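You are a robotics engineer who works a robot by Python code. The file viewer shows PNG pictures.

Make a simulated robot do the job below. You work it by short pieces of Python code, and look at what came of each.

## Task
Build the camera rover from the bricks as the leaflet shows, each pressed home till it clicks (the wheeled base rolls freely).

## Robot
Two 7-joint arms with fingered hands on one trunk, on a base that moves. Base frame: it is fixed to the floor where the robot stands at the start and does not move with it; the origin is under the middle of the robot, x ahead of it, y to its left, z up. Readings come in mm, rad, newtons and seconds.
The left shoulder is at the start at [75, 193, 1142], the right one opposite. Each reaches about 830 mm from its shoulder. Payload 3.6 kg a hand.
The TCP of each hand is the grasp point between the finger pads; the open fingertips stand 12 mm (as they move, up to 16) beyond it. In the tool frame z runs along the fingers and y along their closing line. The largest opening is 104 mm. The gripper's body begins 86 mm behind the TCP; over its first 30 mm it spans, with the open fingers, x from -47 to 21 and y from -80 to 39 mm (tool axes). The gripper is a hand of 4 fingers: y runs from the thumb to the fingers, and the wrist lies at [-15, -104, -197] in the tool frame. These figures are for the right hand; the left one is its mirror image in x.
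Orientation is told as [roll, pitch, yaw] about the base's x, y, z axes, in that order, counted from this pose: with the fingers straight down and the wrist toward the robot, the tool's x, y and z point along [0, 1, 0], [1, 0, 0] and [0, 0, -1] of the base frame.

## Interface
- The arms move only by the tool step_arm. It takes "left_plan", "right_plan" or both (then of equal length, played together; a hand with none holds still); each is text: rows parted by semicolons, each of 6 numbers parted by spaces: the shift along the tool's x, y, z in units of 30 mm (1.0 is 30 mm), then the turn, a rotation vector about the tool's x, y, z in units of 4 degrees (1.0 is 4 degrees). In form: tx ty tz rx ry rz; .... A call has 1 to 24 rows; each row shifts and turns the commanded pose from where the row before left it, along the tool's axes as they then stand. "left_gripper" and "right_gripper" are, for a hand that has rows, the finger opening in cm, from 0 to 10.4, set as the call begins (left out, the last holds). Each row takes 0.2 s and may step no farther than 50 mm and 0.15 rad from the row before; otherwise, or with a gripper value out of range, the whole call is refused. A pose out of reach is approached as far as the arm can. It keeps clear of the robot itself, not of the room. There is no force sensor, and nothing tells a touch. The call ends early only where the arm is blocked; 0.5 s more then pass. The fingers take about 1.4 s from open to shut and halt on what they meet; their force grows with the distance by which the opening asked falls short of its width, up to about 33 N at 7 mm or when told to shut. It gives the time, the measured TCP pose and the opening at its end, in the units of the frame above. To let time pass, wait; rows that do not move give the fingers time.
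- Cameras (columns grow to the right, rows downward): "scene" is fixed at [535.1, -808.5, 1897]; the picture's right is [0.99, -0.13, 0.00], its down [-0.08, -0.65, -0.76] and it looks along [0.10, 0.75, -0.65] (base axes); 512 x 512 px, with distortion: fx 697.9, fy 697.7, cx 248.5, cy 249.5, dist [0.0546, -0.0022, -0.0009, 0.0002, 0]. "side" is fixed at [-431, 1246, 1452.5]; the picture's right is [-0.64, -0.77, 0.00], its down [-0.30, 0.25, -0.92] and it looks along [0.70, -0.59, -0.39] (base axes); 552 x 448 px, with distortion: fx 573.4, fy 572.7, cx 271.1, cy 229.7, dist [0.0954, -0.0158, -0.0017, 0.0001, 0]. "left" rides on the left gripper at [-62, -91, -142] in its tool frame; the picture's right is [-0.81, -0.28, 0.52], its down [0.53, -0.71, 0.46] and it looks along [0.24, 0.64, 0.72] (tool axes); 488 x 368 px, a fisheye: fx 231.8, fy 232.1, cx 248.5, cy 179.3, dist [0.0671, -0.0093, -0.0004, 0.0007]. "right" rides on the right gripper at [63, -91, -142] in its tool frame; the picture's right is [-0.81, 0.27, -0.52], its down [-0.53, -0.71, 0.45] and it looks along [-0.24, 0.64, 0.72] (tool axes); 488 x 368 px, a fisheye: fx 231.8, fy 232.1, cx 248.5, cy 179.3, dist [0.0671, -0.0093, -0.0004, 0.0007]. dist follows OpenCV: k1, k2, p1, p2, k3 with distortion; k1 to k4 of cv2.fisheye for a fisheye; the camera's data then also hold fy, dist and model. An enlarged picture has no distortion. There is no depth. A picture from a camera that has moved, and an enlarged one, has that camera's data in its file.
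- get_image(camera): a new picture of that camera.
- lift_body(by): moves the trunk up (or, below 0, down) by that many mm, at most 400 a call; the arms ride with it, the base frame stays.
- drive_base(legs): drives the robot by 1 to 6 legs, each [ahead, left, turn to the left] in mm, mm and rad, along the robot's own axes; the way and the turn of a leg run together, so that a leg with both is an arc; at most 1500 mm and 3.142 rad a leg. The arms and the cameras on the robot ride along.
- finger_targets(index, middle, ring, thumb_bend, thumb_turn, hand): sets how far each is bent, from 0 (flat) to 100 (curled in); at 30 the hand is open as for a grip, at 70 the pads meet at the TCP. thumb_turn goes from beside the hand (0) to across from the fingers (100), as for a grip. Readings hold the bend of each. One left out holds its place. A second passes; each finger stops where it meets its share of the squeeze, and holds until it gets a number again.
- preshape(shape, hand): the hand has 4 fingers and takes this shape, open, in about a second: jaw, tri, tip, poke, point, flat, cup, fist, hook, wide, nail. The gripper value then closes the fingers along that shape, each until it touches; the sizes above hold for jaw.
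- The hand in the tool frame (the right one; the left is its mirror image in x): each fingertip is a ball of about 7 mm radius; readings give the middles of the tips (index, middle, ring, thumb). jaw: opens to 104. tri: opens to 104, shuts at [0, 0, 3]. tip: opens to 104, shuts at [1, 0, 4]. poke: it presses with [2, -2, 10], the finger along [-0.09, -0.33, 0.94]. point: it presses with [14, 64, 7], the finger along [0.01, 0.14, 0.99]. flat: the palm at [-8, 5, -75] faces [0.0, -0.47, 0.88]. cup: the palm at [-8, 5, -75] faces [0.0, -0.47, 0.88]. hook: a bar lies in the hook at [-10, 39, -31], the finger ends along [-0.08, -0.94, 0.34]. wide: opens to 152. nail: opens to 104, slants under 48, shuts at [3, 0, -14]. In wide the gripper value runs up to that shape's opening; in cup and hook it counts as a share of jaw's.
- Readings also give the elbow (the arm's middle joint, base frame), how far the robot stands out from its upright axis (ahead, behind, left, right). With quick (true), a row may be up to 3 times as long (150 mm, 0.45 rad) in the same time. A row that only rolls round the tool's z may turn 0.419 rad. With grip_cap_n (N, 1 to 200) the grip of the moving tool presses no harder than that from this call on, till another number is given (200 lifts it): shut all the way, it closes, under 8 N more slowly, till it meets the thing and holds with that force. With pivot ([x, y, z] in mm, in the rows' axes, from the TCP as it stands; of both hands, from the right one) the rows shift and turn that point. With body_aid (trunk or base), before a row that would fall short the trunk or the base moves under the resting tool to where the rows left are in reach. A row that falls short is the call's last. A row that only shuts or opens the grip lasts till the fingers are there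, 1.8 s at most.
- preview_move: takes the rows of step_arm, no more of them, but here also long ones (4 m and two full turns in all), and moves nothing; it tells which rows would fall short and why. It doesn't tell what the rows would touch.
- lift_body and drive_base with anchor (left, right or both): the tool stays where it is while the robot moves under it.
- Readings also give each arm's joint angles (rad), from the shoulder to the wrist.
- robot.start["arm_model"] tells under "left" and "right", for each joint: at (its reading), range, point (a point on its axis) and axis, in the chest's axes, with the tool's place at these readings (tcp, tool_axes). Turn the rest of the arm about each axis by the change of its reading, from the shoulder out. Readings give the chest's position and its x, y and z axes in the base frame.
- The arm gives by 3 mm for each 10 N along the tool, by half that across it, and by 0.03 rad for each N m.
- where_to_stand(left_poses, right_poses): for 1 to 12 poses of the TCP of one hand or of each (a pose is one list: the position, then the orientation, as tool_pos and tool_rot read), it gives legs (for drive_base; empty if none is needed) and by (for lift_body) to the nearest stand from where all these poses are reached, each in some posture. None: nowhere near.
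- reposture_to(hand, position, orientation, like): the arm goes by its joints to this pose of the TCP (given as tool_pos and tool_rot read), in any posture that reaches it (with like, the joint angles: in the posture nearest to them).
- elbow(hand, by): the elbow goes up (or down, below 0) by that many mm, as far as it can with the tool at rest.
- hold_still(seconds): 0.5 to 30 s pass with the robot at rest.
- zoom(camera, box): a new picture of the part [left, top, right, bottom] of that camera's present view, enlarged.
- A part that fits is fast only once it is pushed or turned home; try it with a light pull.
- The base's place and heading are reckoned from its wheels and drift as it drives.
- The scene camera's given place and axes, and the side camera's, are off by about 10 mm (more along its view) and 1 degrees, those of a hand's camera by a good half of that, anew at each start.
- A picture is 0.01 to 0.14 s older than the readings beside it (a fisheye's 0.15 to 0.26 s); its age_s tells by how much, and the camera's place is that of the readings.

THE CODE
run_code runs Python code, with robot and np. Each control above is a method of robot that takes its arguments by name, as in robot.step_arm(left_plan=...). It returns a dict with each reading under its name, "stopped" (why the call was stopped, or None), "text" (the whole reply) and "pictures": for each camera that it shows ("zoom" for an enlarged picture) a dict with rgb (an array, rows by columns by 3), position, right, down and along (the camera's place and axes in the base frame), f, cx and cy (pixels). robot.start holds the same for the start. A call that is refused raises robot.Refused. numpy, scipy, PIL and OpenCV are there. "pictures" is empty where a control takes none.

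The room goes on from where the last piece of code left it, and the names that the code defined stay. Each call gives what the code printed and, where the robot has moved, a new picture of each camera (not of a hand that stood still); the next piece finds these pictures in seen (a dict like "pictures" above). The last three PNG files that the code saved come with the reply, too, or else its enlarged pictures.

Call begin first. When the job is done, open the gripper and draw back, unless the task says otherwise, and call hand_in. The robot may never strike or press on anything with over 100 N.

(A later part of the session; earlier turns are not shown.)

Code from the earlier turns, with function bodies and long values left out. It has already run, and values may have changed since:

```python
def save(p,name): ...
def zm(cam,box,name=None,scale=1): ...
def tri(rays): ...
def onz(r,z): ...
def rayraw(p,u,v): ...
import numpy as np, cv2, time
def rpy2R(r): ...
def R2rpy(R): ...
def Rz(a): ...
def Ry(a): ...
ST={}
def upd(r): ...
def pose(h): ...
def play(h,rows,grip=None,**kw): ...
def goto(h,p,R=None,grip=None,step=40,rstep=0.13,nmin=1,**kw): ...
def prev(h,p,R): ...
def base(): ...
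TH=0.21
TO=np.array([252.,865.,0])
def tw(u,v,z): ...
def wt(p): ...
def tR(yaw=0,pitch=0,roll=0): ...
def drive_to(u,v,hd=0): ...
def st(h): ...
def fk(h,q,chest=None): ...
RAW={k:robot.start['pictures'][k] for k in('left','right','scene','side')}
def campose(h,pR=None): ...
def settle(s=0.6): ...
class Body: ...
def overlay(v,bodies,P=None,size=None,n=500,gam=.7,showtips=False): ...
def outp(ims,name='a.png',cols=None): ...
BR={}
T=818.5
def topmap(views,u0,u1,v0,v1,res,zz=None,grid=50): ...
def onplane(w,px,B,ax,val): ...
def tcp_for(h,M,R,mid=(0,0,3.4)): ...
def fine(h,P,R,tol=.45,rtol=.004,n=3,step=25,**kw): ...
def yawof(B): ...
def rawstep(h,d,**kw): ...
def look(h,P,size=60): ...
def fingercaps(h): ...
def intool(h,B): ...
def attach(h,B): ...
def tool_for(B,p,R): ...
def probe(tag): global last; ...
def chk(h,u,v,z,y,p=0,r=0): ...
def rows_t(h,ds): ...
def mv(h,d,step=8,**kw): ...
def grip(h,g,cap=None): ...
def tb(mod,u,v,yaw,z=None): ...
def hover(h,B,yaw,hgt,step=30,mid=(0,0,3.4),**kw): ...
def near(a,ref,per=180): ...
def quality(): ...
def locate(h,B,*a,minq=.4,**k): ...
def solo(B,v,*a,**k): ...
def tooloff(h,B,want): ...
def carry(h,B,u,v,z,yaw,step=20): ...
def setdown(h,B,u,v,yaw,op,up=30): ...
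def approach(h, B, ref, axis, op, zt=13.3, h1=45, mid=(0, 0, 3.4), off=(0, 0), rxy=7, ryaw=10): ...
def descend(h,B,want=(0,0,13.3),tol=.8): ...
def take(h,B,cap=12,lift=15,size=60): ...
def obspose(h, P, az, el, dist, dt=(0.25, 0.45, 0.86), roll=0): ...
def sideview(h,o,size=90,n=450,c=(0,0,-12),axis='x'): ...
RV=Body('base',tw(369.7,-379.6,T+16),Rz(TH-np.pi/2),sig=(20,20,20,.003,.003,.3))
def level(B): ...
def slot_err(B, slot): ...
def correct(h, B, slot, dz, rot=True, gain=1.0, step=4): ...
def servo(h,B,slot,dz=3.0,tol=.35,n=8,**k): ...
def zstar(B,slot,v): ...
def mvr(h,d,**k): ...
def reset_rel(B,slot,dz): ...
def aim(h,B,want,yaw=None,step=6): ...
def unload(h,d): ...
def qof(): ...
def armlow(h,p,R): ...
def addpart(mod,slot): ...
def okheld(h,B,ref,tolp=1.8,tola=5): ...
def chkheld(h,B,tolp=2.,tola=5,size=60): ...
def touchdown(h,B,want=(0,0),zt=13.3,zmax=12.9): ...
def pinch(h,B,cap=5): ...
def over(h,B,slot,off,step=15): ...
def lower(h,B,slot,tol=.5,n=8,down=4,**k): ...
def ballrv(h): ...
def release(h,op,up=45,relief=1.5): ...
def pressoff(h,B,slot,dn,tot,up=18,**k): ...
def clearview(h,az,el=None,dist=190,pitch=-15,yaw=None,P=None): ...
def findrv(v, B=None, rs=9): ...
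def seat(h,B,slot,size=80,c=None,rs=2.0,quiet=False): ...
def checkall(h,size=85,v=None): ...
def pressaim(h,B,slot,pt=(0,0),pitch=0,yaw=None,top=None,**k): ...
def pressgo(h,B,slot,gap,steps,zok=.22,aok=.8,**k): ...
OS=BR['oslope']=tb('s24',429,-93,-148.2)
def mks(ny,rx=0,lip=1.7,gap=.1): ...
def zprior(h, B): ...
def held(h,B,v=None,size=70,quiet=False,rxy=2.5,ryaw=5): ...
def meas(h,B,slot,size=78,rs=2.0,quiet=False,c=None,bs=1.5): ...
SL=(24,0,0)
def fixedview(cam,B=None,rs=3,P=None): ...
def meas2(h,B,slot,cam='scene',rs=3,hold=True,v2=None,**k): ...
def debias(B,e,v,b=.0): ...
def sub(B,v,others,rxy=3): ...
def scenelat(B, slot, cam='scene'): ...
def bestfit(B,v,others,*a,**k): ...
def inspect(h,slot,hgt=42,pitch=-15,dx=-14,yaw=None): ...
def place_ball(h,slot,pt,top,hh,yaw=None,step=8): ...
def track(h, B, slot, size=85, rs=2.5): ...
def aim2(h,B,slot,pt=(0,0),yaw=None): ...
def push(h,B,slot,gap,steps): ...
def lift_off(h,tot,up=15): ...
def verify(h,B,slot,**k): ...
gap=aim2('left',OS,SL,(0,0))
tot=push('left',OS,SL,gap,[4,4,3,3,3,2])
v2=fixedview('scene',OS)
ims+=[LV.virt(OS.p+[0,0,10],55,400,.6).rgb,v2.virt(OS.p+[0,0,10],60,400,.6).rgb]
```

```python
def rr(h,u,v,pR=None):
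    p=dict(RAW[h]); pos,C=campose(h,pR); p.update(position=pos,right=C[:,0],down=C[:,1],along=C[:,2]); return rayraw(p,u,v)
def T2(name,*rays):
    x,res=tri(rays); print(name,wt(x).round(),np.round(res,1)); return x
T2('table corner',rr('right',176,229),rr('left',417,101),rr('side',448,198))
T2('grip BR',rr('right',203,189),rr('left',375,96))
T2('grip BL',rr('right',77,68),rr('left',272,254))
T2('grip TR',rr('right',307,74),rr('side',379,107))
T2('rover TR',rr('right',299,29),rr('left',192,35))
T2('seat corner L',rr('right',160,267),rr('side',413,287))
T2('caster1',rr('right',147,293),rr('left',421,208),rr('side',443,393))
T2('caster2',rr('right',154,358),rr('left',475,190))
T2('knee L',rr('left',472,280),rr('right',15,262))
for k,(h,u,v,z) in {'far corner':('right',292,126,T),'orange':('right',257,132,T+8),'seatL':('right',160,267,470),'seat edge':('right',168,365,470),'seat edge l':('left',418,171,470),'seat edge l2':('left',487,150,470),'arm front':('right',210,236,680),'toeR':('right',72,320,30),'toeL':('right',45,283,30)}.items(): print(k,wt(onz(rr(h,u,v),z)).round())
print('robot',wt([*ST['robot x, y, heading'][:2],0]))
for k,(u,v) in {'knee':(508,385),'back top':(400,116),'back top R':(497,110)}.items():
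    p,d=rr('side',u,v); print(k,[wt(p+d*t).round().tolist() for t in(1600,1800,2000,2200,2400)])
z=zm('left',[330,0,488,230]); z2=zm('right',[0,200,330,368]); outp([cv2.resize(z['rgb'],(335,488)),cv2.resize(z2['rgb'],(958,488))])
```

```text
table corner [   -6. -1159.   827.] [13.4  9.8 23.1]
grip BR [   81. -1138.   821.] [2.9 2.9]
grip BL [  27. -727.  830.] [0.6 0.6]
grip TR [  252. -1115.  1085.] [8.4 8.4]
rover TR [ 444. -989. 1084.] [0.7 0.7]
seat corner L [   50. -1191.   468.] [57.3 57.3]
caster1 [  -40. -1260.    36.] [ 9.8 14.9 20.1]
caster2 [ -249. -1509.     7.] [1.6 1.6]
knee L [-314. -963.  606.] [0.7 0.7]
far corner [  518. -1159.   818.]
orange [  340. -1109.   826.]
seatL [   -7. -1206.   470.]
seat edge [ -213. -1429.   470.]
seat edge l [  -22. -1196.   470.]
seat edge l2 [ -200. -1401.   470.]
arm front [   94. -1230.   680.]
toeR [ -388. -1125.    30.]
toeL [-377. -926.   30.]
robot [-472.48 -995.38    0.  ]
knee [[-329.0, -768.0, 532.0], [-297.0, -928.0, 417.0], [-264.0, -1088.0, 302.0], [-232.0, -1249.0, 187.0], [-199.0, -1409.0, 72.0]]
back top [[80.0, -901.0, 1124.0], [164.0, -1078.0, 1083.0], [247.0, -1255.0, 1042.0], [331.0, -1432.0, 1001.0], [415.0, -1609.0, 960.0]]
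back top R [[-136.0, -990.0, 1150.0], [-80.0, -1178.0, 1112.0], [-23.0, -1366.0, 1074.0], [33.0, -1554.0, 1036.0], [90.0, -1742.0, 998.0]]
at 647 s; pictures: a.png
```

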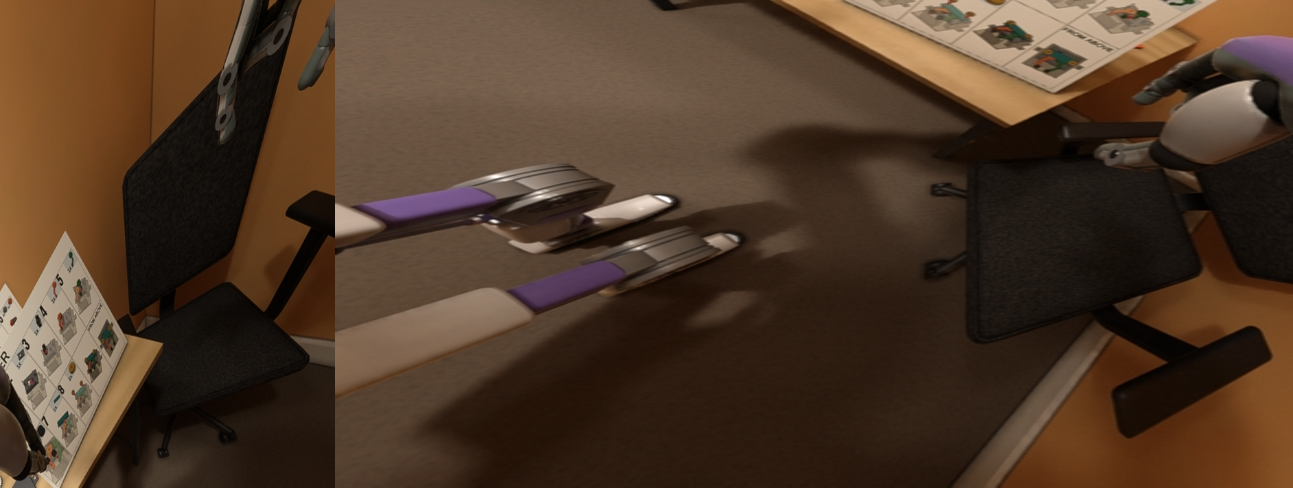

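```python
goto('right',tw(-130,-1380,1170),tR(25)); st('right')
x,y,h=ST['robot x, y, heading']
upd(robot.drive_base(legs=[[0,0,float(TH+np.radians(40)-h)]])); base()
drive_to(-360,-1170,40); settle(); st('right'); st('left'); print(wt([*ST['robot x, y, heading'][:2],0]))
```

```text
right tab [ -132.78 -1379.94  1169.2 ] ypr [24.75  0.23  0.06] open 45.2 elb [ -418.85 -1505.56  1172.6 ] q [1.979, 1.658, -0.656, 1.977, 1.962, -1.646, 0.014]
base [-2.0, -209.8, 0.938] chest [29.9, -164.3, 1156.5] travel [-379.0, 157.0] out [463.0, 265.0, 563.0, 568.0]
base [141.5, -357.5, 0.901] chest [175.1, -313.3, 1156.5] travel [-379.0, 157.0] out [463.0, 265.0, 563.0, 568.0]
right tab [  145.67 -1235.41  1168.7 ] ypr [65.89  0.23  0.  ] open 45.2 elb [    8.  -1517.2  1171.2] q [1.979, 1.656, -0.656, 1.977, 1.96, -1.646, 0.016]
left tab [-193.57 -727.33 1082.  ] ypr [19.82 -0.29 -0.11] open 0.0 elb [-558.21 -689.58 1158.4 ] q [2.107, 1.375, -1.054, 2.318, 1.566, -1.424, 0.623]
[ -362.84 -1172.73     0.  ]
at 655 s; pictures: scene, right, left, side
```

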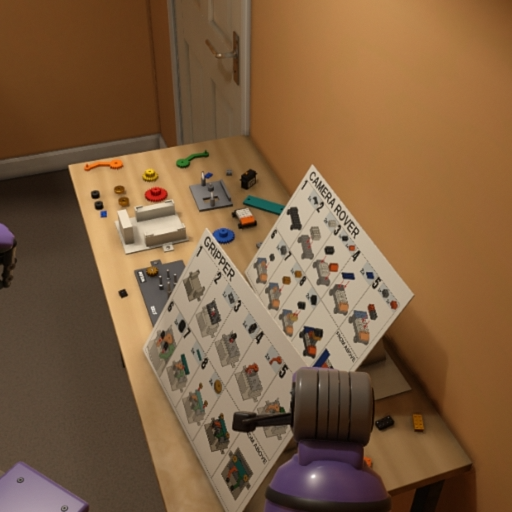

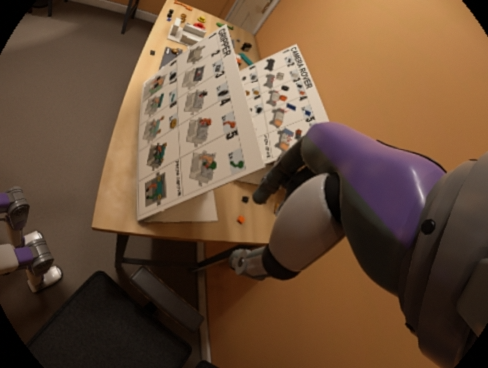

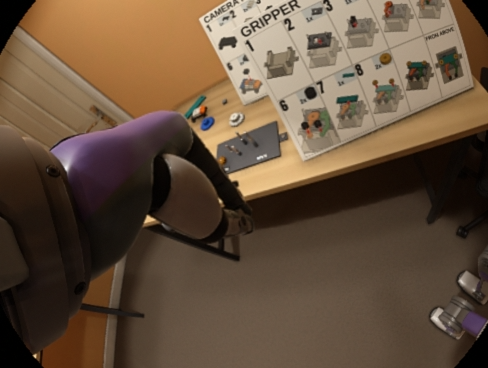

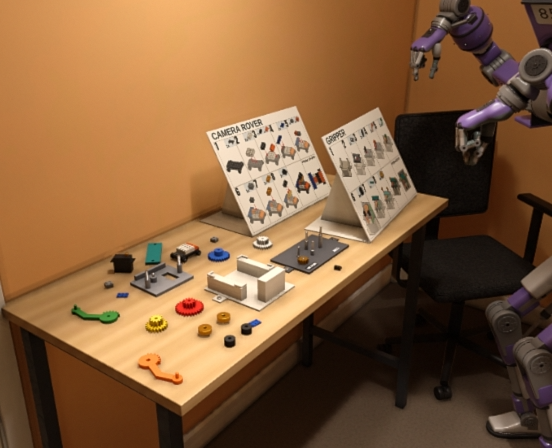

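```python
pA=pose('right')
goto('right',tw(330,-1240,1150),tR(80)); goto('right',tw(370,-1200,1020),tR(85)); settle(); st('right')
vs=[look('right',tw(400,-1080,T),330),look('right',tw(260,-1080,T),250)]
outp([topmap(vs[::-1],180,560,-1200,-930,0.5,T+5,grid=50)])
```

```text
right tab [  369.79 -1199.44  1021.  ] ypr [84.97  0.17  0.17] open 45.2 elb [  112.3 -1374.2  1125.9] q [1.824, 1.077, -0.717, 0.89, 1.63, -1.634, -1.0]
at 659 s; pictures: scene, right, side, a.png
```

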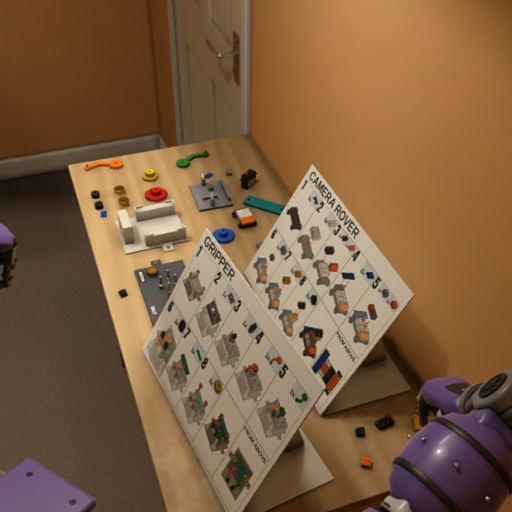

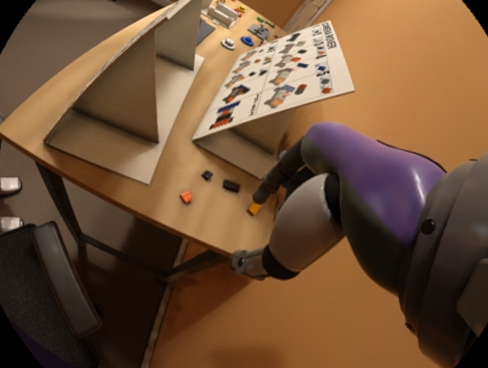

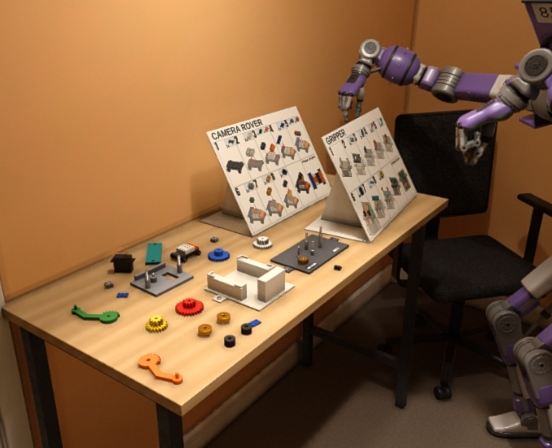

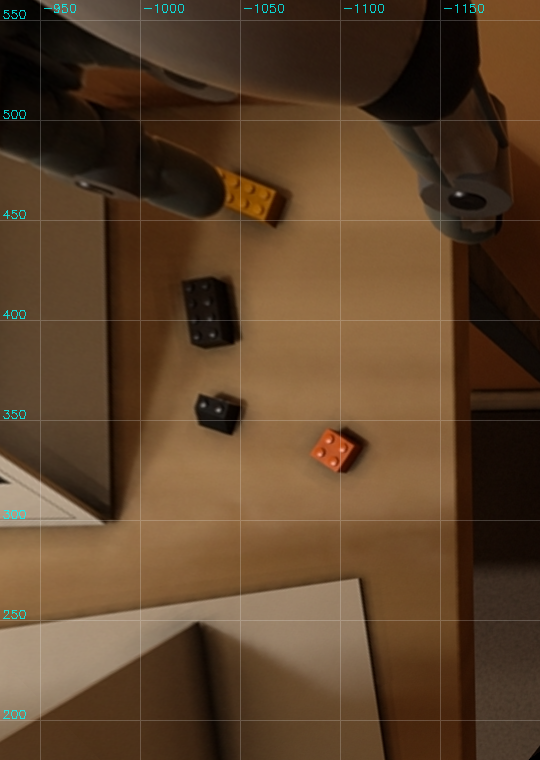

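```python
for a in [(335,-1097,832,65),(353,-1038,832,78),(404,-1033,832,100),(463,-1053,832,67),(463,-1053,832,67,0,-15)]:
    chk('right',*a); print('    ',prev('right',tw(*a[:3]),tR(*a[3:])).split('\n')[0][100:420])
print(wt(fk('right',ST['right_joint angles'])[2][1]))
P=tw(463,-1053,832); print(robot.where_to_stand(right_poses=[[*P.tolist(),*R2rpy(tR(67)).tolist()]])['text'])
for k,(u,v,z) in {'seatL':(0,215,470),'toeL':(20,183,30),'toeR':(22,222,30)}.items(): print(k,wt(onz(rr('right',u,v),z)).round())
for k,(u,v,z) in {'seatL':(100,271,470),'seat2':(25,345,470),'kneeR':(53,262,520),'toeR':(62,272,30)}.items(): print(k,wt(onz(rr('right',u,v,pA),z)).round())
```

```text
right (335, -1097, 832, 65, 0, 0) err 0.0 q [ 1.33  1.06 -0.81  1.32  1.46 -0.94 -0.39] marg 1.06 elb [   88. -1389.  1045.] | every row is in reach
     
right (353, -1038, 832, 78, 0, 0) err 0.0 q [ 1.51  0.8  -0.81  0.95  1.51 -1.1  -0.78] marg 0.91 elb [  107. -1306.  1038.] | every row is in reach
     
right (404, -1033, 832, 100, 0, 0) err 31.0 q [ 1.8   0.52 -0.8   0.19  1.56 -1.27 -1.56] marg 0.16 elb [  115. -1206.  1089.] | right hand would fall short: row 4, 5 (row 4: the arm is stretched; short by 49.0 mm and 0.052 rad; the last p
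     the last pose is in reach with the trunk moved by -250.0 mm; with body_aid the robot looks for a place from which the rows are in reach)
right (463, -1053, 832, 67, 0, 0) err 28.6 q [ 1.79  0.55 -0.82  0.19  1.51 -0.96 -1.08] marg 0.16 elb [  116. -1215.  1086.] | right hand would fall short: row 4, 5 (row 4: the arm is stretched; short by 40.0 mm and 0.052 rad; the last p
     the last pose is in reach with the trunk moved by -200.0 mm; with body_aid the robot looks for a place from which the rows are in reach)
right (463, -1053, 832, 67, 0, -15) err 0.1 q [ 1.79  0.52 -0.82  0.21  1.37 -0.85 -1.11] marg 0.18 elb [  113. -1204.  1083.] | every row is in reach
     
[ -185.12 -1274.95  1148.01]
legs: [[300.0, 75.0, 0.0]]
by: 0.0
seatL [  -98. -1244.   470.]
toeL [ -355. -1040.    30.]
toeR [ -230. -1188.    30.]
seatL [   -1. -1212.   470.]
seat2 [ -230. -1479.   470.]
kneeR [ -148. -1211.   520.]
toeR [ -216. -1203.    30.]
at 659 s; pictures: scene, side
```

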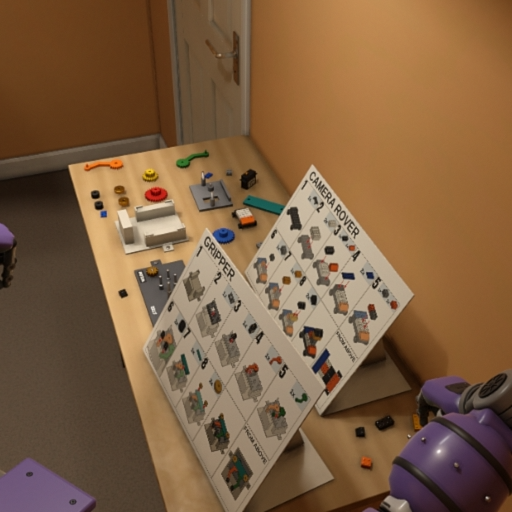

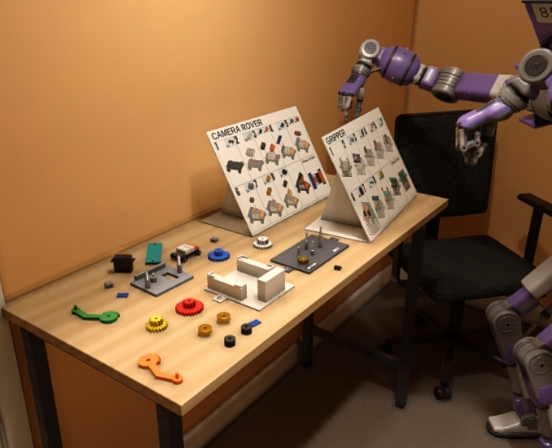

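```python
def drive_anchor(u,v,hd,anchor='right'):
    x,y,h=ST['robot x, y, heading']; dh=TH+np.radians(hd)-h
    if abs(dh)>.02: upd(robot.drive_base(legs=[[0,0,float(dh)]],anchor=anchor)); base()
    x,y,h=ST['robot x, y, heading']; d=Rz(h).T@(tw(u,v,0)-np.array([x,y,0]))
    upd(robot.drive_base(legs=[[float(d[0]),float(d[1]),0.]],anchor=anchor)); base(); print(wt([*ST['robot x, y, heading'][:2],0]))
goto('right',tw(350,-1210,1060),tR(85))
drive_anchor(-310,-1240,70); settle(); st('right')
for a in [(335,-1097,832,65),(353,-1038,832,78),(404,-1033,832,100),(463,-1053,832,67),(463,-1053,832,67,0,-15)]: chk('right',*a)
```

```text
base [141.4, -359.0, 1.435] chest [147.0, -300.8, 1152.3] travel [-375.0, 161.0] out [463.0, 266.0, 563.0, 780.0]
STOPPED: stopped in leg 1: the robot was blocked (the scanner: something stands in the base's way); the commanded pose is now the measured one
base [179.2, -389.8, 1.442] chest [187.7, -333.2, 1152.6] travel [-375.0, 161.0] out [463.0, 266.0, 563.0, 738.0]
[ -332.78 -1212.06     0.  ]
right tab [  349.71 -1203.44  1060.  ] ypr [85.71 -0.29  0.11] open 45.2 elb [   94.39 -1419.36  1205.8 ] q [1.735, 2.126, -1.131, 1.34, 2.272, -1.379, -1.004]
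right (335, -1097, 832, 65, 0, 0) err 0.0 q [ 1.58  1.93 -1.65  1.68  2.04 -0.38 -0.48] marg 0.63 elb [  135. -1376.  1182.] | every row is in reach
right (353, -1038, 832, 78, 0, 0) err 0.0 q [ 1.66  1.74 -1.6   1.45  2.21 -0.58 -0.8 ] marg 0.65 elb [  162. -1331.  1151.] | every row is in reach
right (404, -1033, 832, 100, 0, 0) err 0.0 q [ 1.63  1.43 -1.5   0.77  2.5  -1.11 -1.49] marg 0.36 elb [  184. -1247.  1112.] | every row is in reach
right (463, -1053, 832, 67, 0, 0) err 0.0 q [ 1.6   1.48 -1.51  0.8   2.41 -0.78 -0.98] marg 0.45 elb [  182. -1262.  1118.] | every row is in reach
right (463, -1053, 832, 67, 0, -15) err 0.0 q [ 1.57  1.61 -1.5   1.18  1.9  -0.47 -0.59] marg 0.95 elb [  175. -1296.  1136.] | every row is in reach
at 669 s; pictures: scene, right, left, side
```

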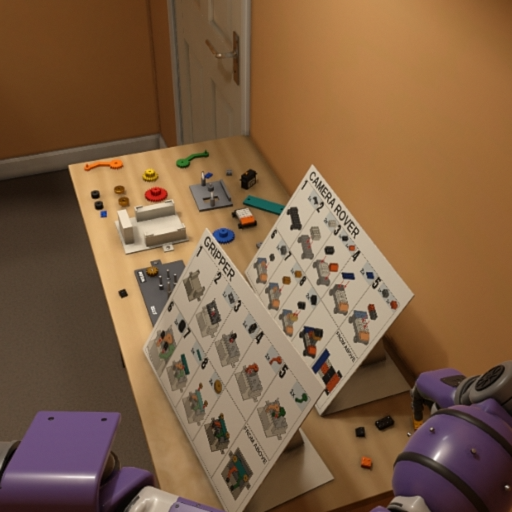

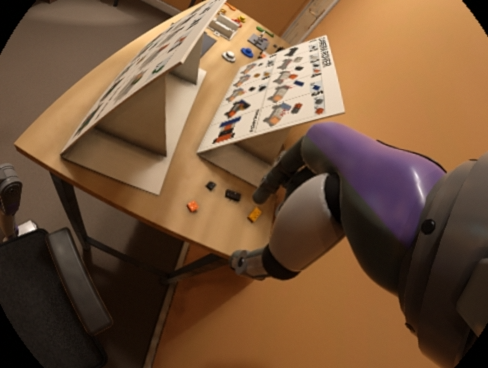

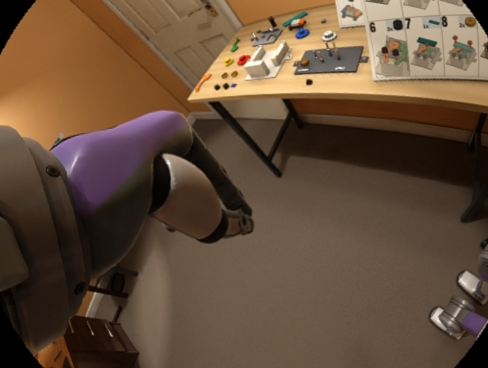

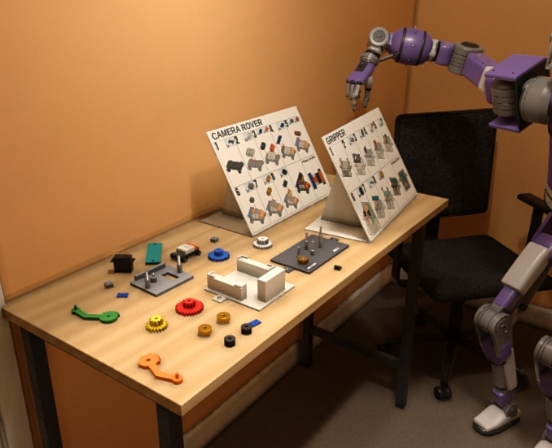

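```python
src=r'''
def segd(a,b,c,d):
    t=np.linspace(0,1,25)[:,None]; A=np.array(a)+t*(np.array(b)-a); Bq=np.array(c)+t*(np.array(d)-c); return np.linalg.norm(A[:,None]-Bq[None],axis=2).min()
def clear(h='right'):
    p,R,pts,_=fk(h,ST[h+'_joint angles']); pts=[wt(x) for x in pts]; cam=wt(campose(h)[0])
    E=[((70,-1135,820),(205,-1120,1087)),((205,-1120,1087),(150,-715,1087)),((298,-982,820),(435,-982,1087))]
    print('  clear: upper %.0f fore %.0f wrist-hand %.0f cam %.0f | elbow'%tuple(min(segd(a,b,*e) for e in E) for a,b in[(pts[1],pts[3]),(pts[3],pts[5]),(pts[5],wt(p)),(cam,cam)]),pts[3].round(),'wrist',pts[5].round())
'''
open('lib27.py','w').write(src); exec(src)
RVsave=(RV.p.copy(),RV.R.copy())
grip('right',28,5)
goto('right',tw(395,-1110,930),tR(95),step=20); settle(); clear()
vs=[look('right',tw(410,-1050,T),220)]
outp([topmap(vs,300,540,-1140,-960,0.35,T+8,grid=20)])
```

```text
opening 29.2 tips [0.0, 20.9, 3.8] [0.1, -21.7, 3.5]
  clear: upper 227 fore 185 wrist-hand 134 cam 157 | elbow [  159. -1337.  1157.] wrist [  419. -1214.  1126.]
at 673 s; pictures: scene, right, side, a.png
```

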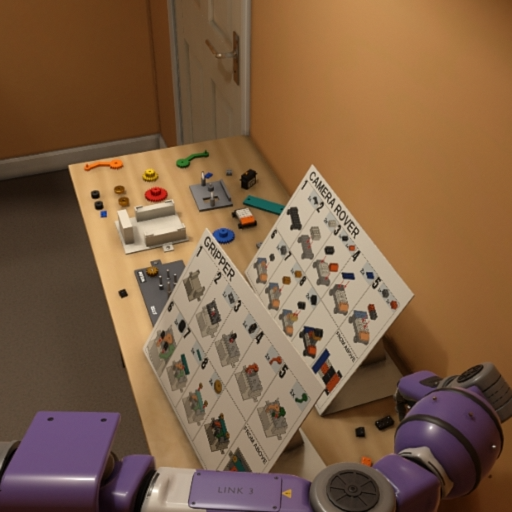

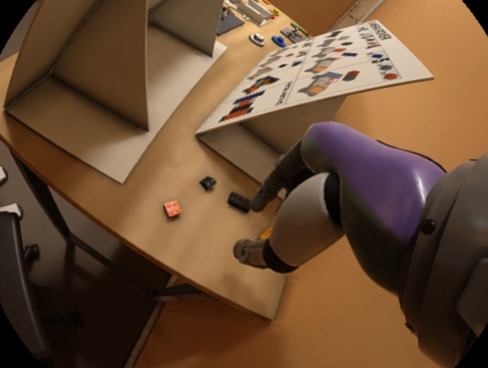

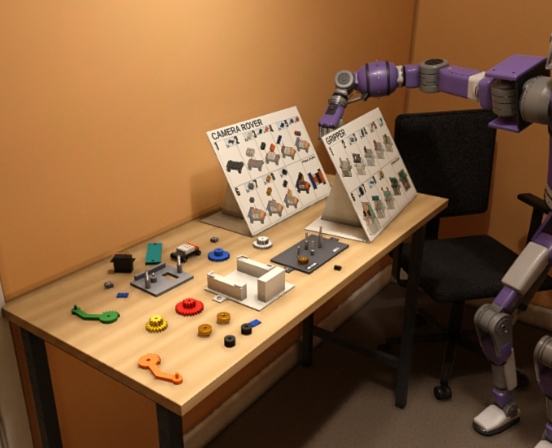

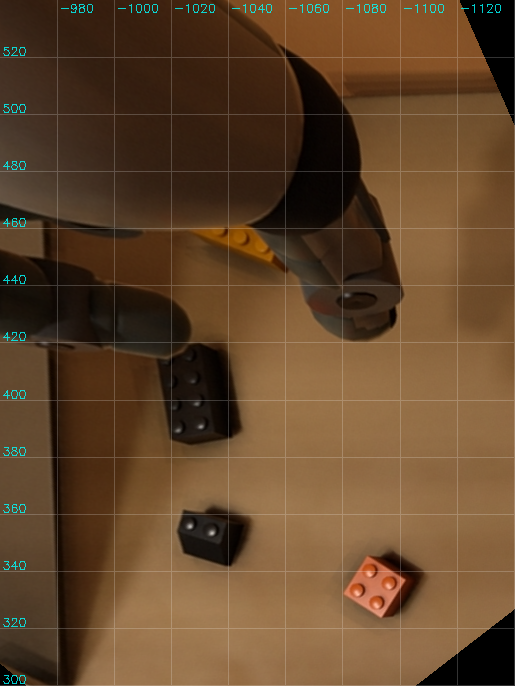

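```python
BK=BR['black']=tb('b24',402,-1027,99)
goto('right',tw(402,-1060,875),tR(99),step=15); clear()
v=approach('right',BK,99,'x',27,h1=38); clear()
v=descend('right',BK,(.5,0,14.2))
for i in range(3):
    mv('right',(0,0,-1.1)); v=locate('right',BK,rxy=2.5,ryaw=0,quiet=True,minq=.3); print(wt(pose('right')[0]),intool('right',BK),'%.2f'%quality())
clear()
outp([overlay(v,[BK],n=450,gam=.5,showtips=True)])
```

```text
clear: upper 171 fore 138 wrist-hand 104 cam 165 | elbow [  179. -1283.  1134.] wrist [  434. -1161.  1072.]
 fit: ['r/0: 202 of 273']
tab [  403.21 -1025.62   817.44] yaw 98.72 pitch 0.01 roll -0.03
 fit: ['r/0: 249 of 345']
tab [  403.55 -1024.96   817.6 ] yaw 98.90 pitch 0.02 roll -0.04 [-0.77  0.09 24.61]
  clear: upper 131 fore 106 wrist-hand 96 cam 146 | elbow [  184. -1246.  1115.] wrist [  438. -1127.  1041.]
 intool [ 1.91  0.51 16.72]
 intool [ 0.2  -0.61 13.64]
[  404.41 -1025.02   831.6 ] [ 0.04  0.22 13.  ] 0.71
[  407.41 -1026.28   832.8 ] [ 0.47  1.13 13.33] 0.70
[  405.45 -1024.94   833.4 ] [-0.16  0.45 13.89] 0.71
  clear: upper 122 fore 100 wrist-hand 100 cam 146 | elbow [  184. -1239.  1107.] wrist [  439. -1127.  1028.]
at 684 s; pictures: scene, right, side, a.png
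```

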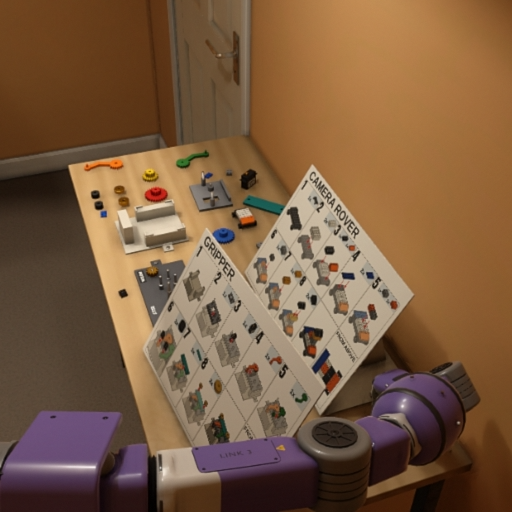

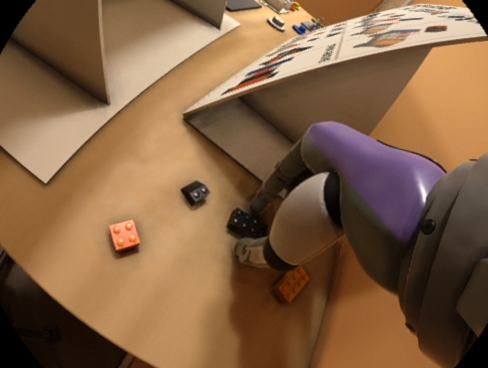

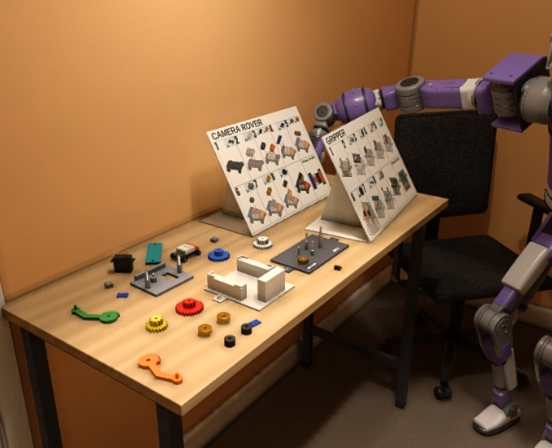

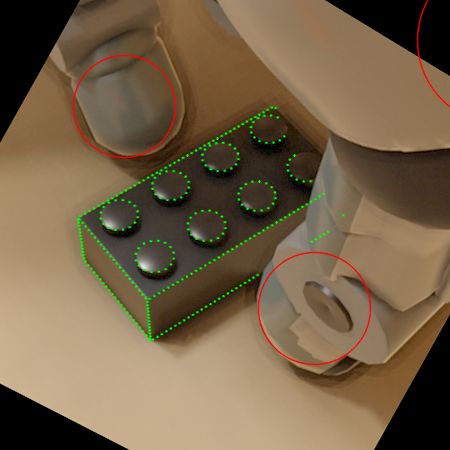

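```python
mv('right',(0,0,.7)); locate('right',BK,rxy=2.5,ryaw=0,quiet=True,minq=.3)
v=pinch('right',BK,5)
play('right',rows_t('right',[(0,-8,3),(6,-8,0),(-6,-8,0),(0,0,5),(0,0,-3)])); settle(3); v=chkheld('right',BK)
outp([overlay(v,[BK],n=400,gam=.5)])
```

```text
opening 13.0 tips [0.4, 13.2, 4.1] [-0.4, -14.1, 3.4]
 held tab [  403.25 -1022.57   817.87] yaw 99.39 pitch 1.04 roll -0.50 [ 0.91  0.75 13.35] 13.0 q 0.72
 held tab [  402.17 -1025.06   819.83] yaw 99.79 pitch 1.27 roll 0.08 [ 1.21  0.48 12.78] 13.9 q 0.66
 held tab [  403.27 -1049.64   824.52] yaw 99.66 pitch 1.32 roll -0.28 [ 1.01  0.63 13.  ] 13.9 q 0.71
at 692 s; pictures: scene, right, side, a.png
```

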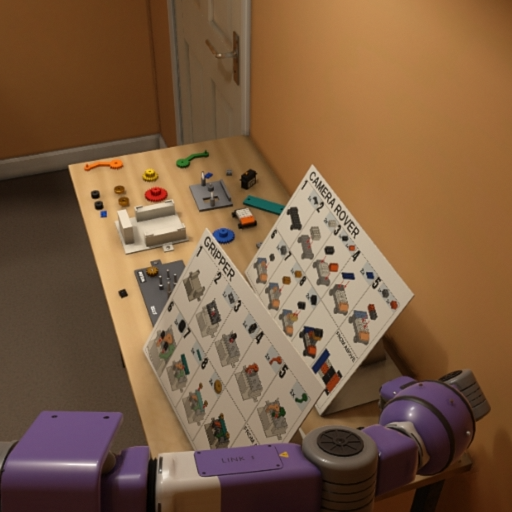

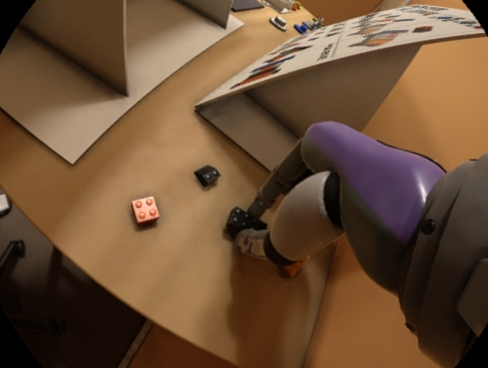

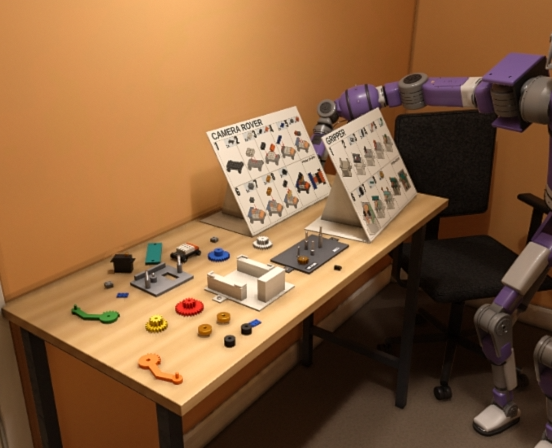

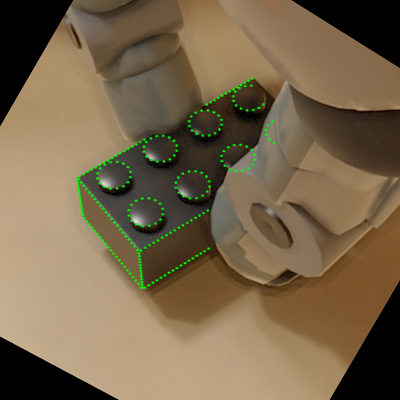

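```python
src=r'''
def rob(a,l,z):
    x,y,h=ST['robot x, y, heading']; return np.array([x,y,0])+Rz(h)@np.array([a,l,z],float)
def robR(yaw):
    return Rz(ST['robot x, y, heading'][2])@rpy2R(np.radians([0,0,yaw]))
def turn_to(hd): upd(robot.drive_base(legs=[[0,0,float(TH+np.radians(hd)-ST['robot x, y, heading'][2])]]))
def shift_to(u,v):
    x,y,h=ST['robot x, y, heading']; d=Rz(h).T@(tw(u,v,0)-np.array([x,y,0])); upd(robot.drive_base(legs=[[float(d[0]),float(d[1]),0.]])); print('robot',wt([*ST['robot x, y, heading'][:2],0]).round(),round(np.degrees(ST['robot x, y, heading'][2]-TH),1))
def out_of_corner(B):
    p=wt(pose('right')[0]); goto('right',tw(min(p[0],430),min(p[1],-1075)-10,p[2]+25),step=10); goto('right',tw(380,-1130,920),tR(85),step=18); clear(); chkheld('right',B)
    goto('right',tw(340,-1200,1060),tR(85),step=20); goto('right',tw(300,-1200,1160),tR(80),step=20); clear()
    goto('right',rob(330,-380,1160),robR(10),step=20); goto('right',rob(420,-250,1160),robR(15),step=20); settle(); chkheld('right',B)
def drive_home(B):
    shift_to(-400,-1050); shift_to(-400,-300); settle(); chkheld('right',B); turn_to(0); shift_to(-245,-300); settle(); chkheld('right',B); st('right')
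'''
open('lib28.py','w').write(src); exec(src)
out_of_corner(BK); st('right'); st('left')
```

```text
clear: upper 260 fore 193 wrist-hand 149 cam 138 | elbow [  138. -1368.  1179.] wrist [  386. -1233.  1115.]
 held tab [  377.82 -1127.59   903.11] yaw 85.93 pitch 0.80 roll -0.70 [ 0.81  0.99 13.47] 13.9 q 0.72
  clear: upper 326 fore 329 wrist-hand 143 cam 267 | elbow [   54. -1432.  1263.] wrist [  296. -1304.  1358.]
 held tab [  37.82 -898.99 1145.13] yaw 83.72 pitch 1.20 roll -0.17 [ 0.89  1.36 13.59] 13.9 q 0.70
right tab [  40.66 -900.56 1159.7 ] ypr [85.26 -0.29  0.29] open 13.9 elb [   79.53 -1294.31  1364.5 ] q [0.724, 2.332, 0.173, 2.14, 2.206, -0.85, 0.344]
left tab [-414.24 -742.77 1081.9 ] ypr [50.59 -0.29 -0.17] open 0.0 elb [-743.16 -897.19 1160.1 ] q [2.154, 1.375, -1.087, 2.314, 1.576, -1.424, 0.623]
at 705 s; pictures: scene, right, side, 1446_zoom.png, 1452_zoom.png
```

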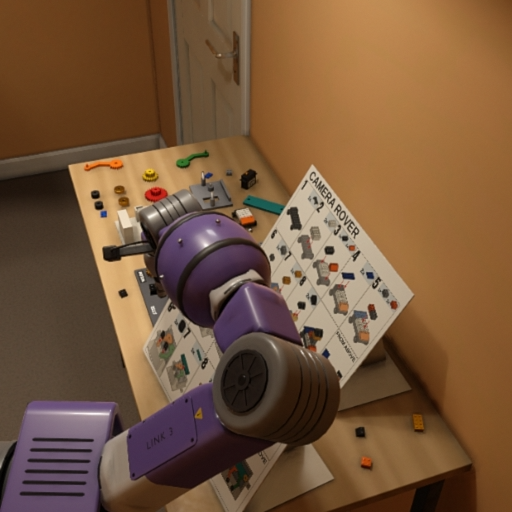

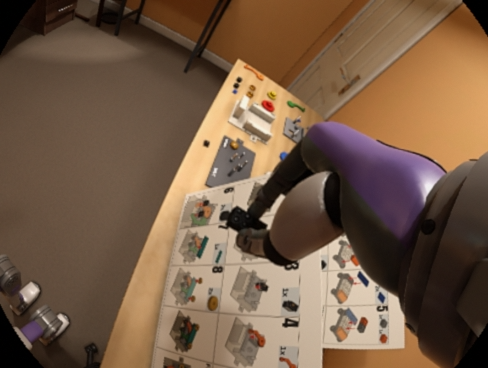

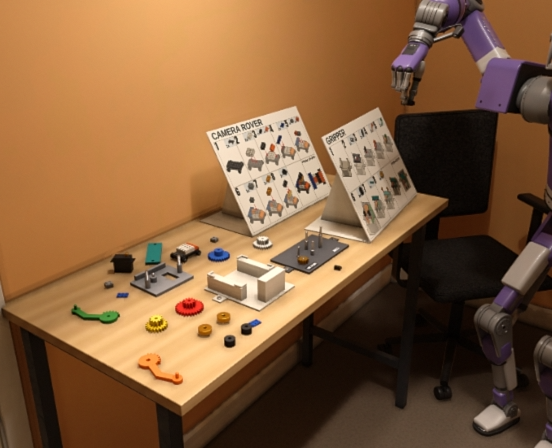

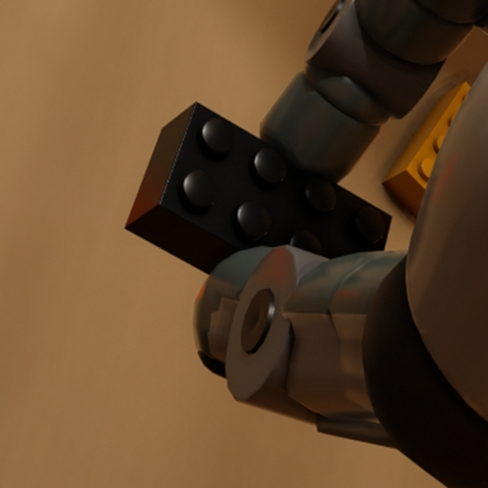

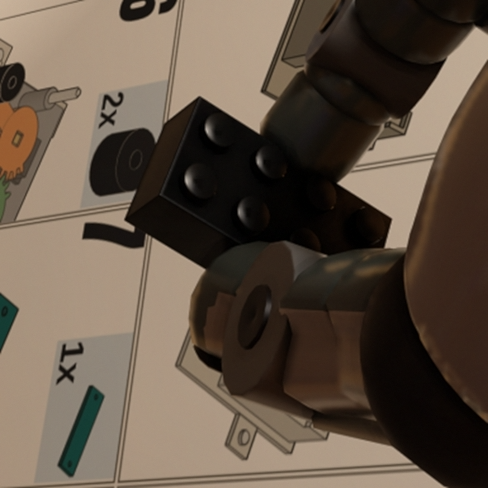

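```python
drive_home(BK)
upd(robot.elbow(hand='right',by=-190)); st('right')
chk('right',265,-345,835,45)
save(np.zeros((8,8,3),np.uint8),'a.png')
```

```text
robot [ -405. -1052.     0.] 70.5
robot [-401. -301.    0.] 70.5
 held tab [ -26.24   16.36 1145.5 ] yaw 85.50 pitch 0.89 roll -0.07 [ 0.9   1.24 13.32] 13.5 q 0.79
robot [-244. -297.    0.] -2.3
 held tab [ 168.42 -559.14 1146.28] yaw 12.93 pitch 1.81 roll -0.34 [ 0.47  1.17 13.33] 14.0 q 0.69
right tab [ 167.87 -561.84 1160.6 ] ypr [12.32 -0.17  0.17] open 14.0 elb [-200.36 -712.18 1361.2 ] q [0.723, 2.332, 0.173, 2.138, 2.206, -0.85, 0.342]
right tab [ 167.38 -561.73 1159.2 ] ypr [12.32 -0.17  0.17] open 14.0 elb [ -65.39 -785.53 1174.1 ] q [-0.902, 1.909, 2.241, 2.135, 1.649, -1.705, 0.66]
right (265, -345, 835, 45, 0, 0) err 0.0 q [-1.13  2.46  1.33  1.9   1.03 -0.74  0.62] marg 0.02 elb [  76. -678. 1111.] | every row is in reach
at 720 s; pictures: scene, right, left, side, a.png
```

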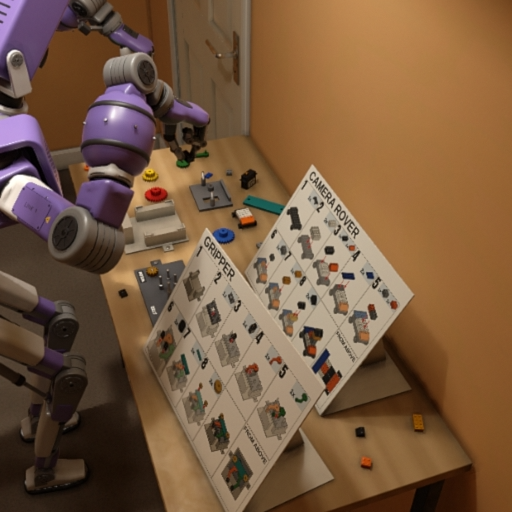

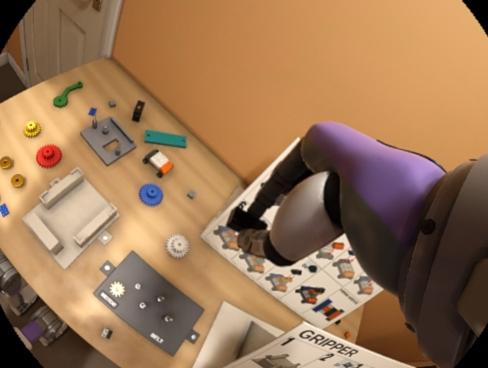

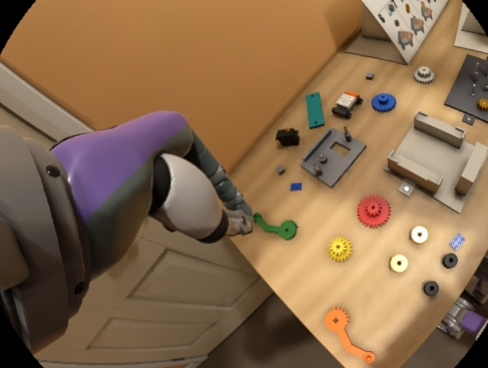

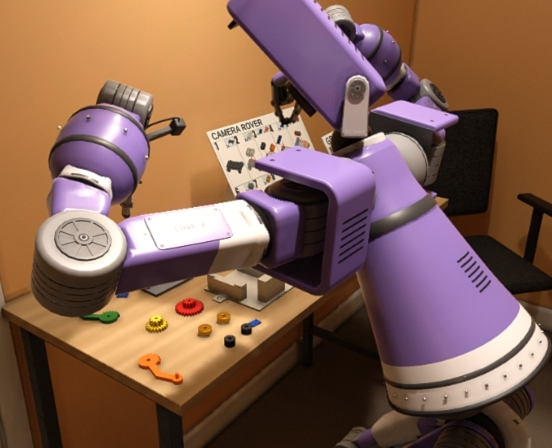

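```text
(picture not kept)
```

```python
goto('right',tw(230,-440,1020),tR(35),step=20); goto('right',tw(260,-400,930),tR(40),step=20); settle(); st('right')
vs=[look('right',tw(300,-330,T),300)]
outp([topmap(vs,170,460,-500,-220,0.45,T+3,grid=25)])
```

```text
right tab [ 260.31 -401.08  931.  ] ypr [40.28 -0.34  0.06] open 13.7 elb [  38.19 -719.77 1179.8 ] q [-0.829, 2.269, 1.272, 2.042, 1.299, -0.805, 0.562]
at 725 s; pictures: scene, right, side, a.png
```

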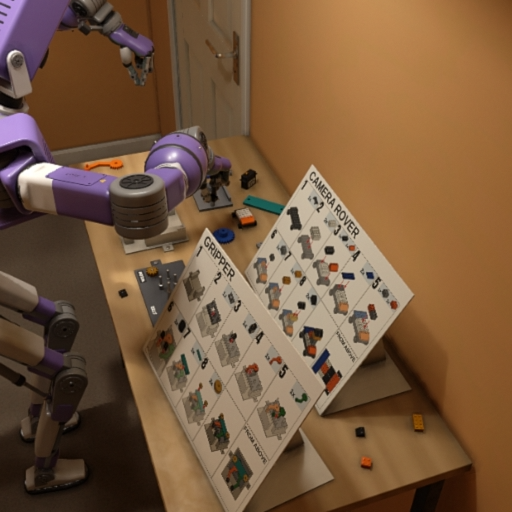

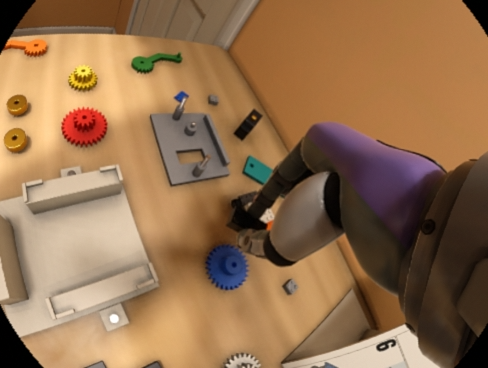

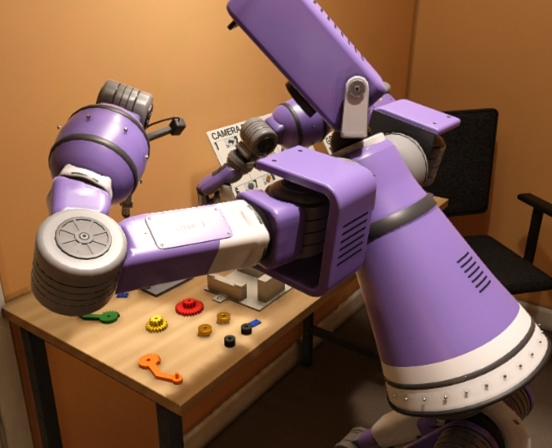

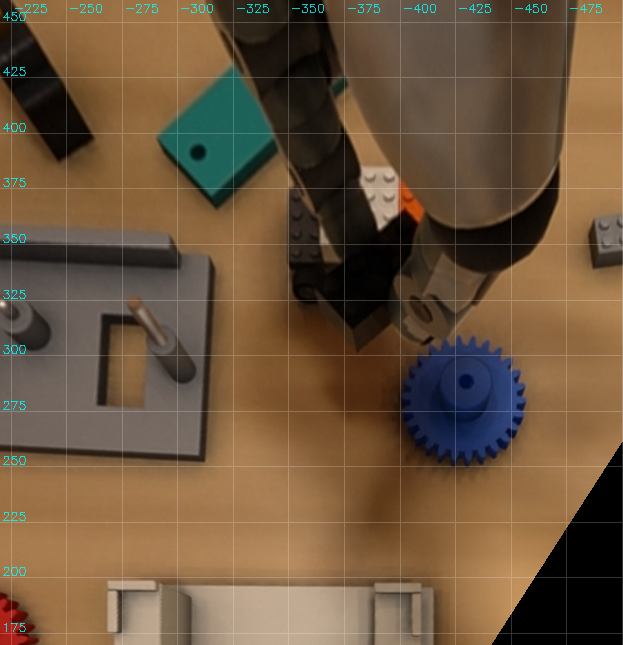

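```python
src=r'''
def remap(true_uv,seen_uv,dth=0):
    global TH,TO
    P=tw(seen_uv[0],seen_uv[1],0); TH=TH+np.radians(dth); TO=P-Rz(TH)@np.array([true_uv[0],true_uv[1],0.]); print('frame',TO,TH)
'''
open('lib29.py','w').write(src); exec(src)
RVtab=(wt(RV.p),yawof(RV))
remap((272,-302),(252,-312.5),-1.8)
def rv_from_tab(): RV.p=tw(*RVtab[0]); RV.R=Rz(TH+np.radians(RVtab[1]))
rv_from_tab()
chkheld('right',BK); chk('right',265,-347,835,45)
carry('right',BK,265,-347,T+65,45,step=15); carry('right',BK,265,-347,T+25,45,step=10); chkheld('right',BK); st('right')
vs=[look('right',tw(270,-340,T),170)]
outp([overlay(vs[0],[BK],n=450,gam=.6)])
```

```text
frame [242.29 860.78   0.  ] 0.17858407346410204
 held tab [ 282.   -387.33  916.84] yaw 42.43 pitch 2.25 roll -0.22 [ 0.9   1.18 13.17] 13.7 q 0.72
right (265, -347, 835, 45, 0, 0) err 0.0 q [-1.06  2.4   1.23  2.01  0.95 -0.73  0.77] marg 0.09 elb [ 100. -686. 1125.] | every row is in reach
 held tab [ 263.14 -345.52  842.41] yaw 45.73 pitch -1.85 roll -0.35 [ 0.65  1.49 13.88] 12.6 q 0.70
right tab [ 263.52 -348.94  857.2 ] ypr [44.77 -2.86  0.17] open 12.6 elb [  96.89 -692.2  1150.5 ] q [-0.948, 2.381, 1.147, 2.066, 0.922, -0.665, 0.853]
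at 729 s; pictures: scene, right, side, a.png
```

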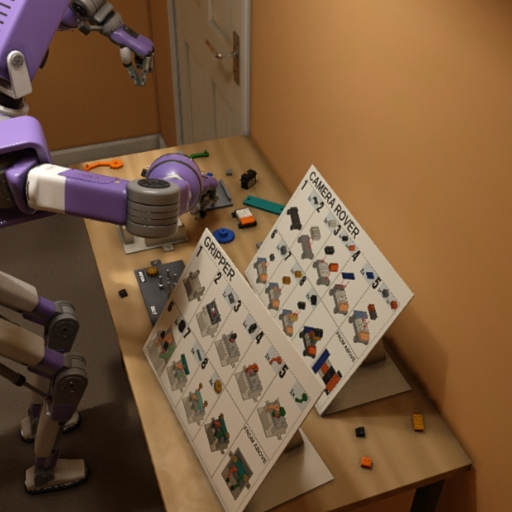

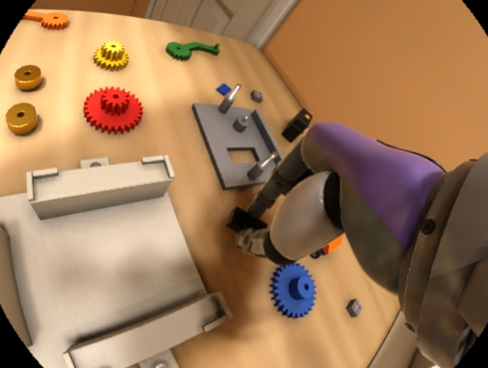

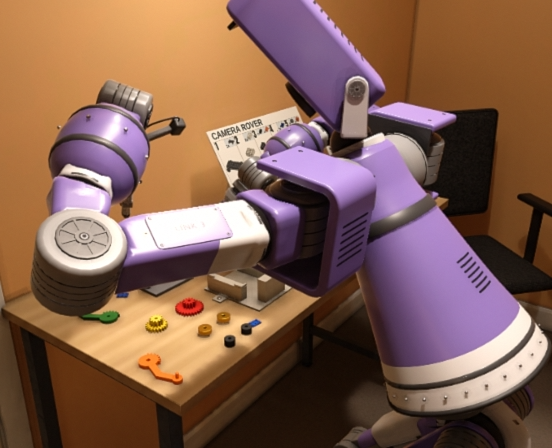

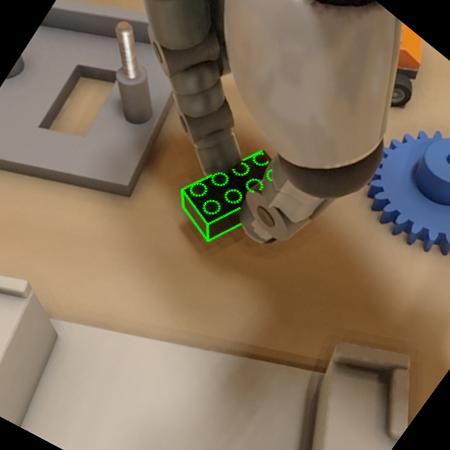

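```python
upd(robot.elbow(hand='right',by=40)); st('right'); BK.rel=(BK.rel[0],pose('right')[1].T@(Rz(np.radians(yawof(BK))+TH)@Ry(np.radians(1.5))))
setdown('right',BK,265,-347,45,28,40); st('right')
locate('right',BK); print(BK.desc())
goto('right',tw(230,-420,1000),tR(35),step=25); goto('right',tw(130,-540,1100),tR(20),step=30); st('right')
outp([overlay(LV,[BK],n=300,gam=.6)])
```

```text
right tab [ 264.64 -348.94  858.8 ] ypr [44.71 -2.81  0.4 ] open 12.6 elb [ 101.31 -677.85 1188.7 ] q [-0.787, 2.457, 0.939, 2.061, 0.864, -0.543, 1.021]
 opening 27.4 tips [0.0, 22.4, 4.5] [0.4, -23.9, 3.3]
right tab [ 263.79 -353.66  872.7 ] ypr [44.37 -3.84  0.4 ] open 25.6 elb [  93.7  -685.12 1198.9 ] q [-0.745, 2.429, 0.934, 2.089, 0.878, -0.541, 1.023]
 fit: ['r/0: 238 of 341']
tab [ 263.04 -348.36  817.31] yaw 44.02 pitch 0.01 roll -0.00
right tab [ 130.45 -537.8  1098.6 ] ypr [19.91 -0.11  0.11] open 25.6 elb [-123.03 -799.84 1186.4 ] q [0.258, 1.655, 0.932, 2.456, 1.768, -1.386, 0.649]
at 741 s; pictures: scene, right, side, a.png
```

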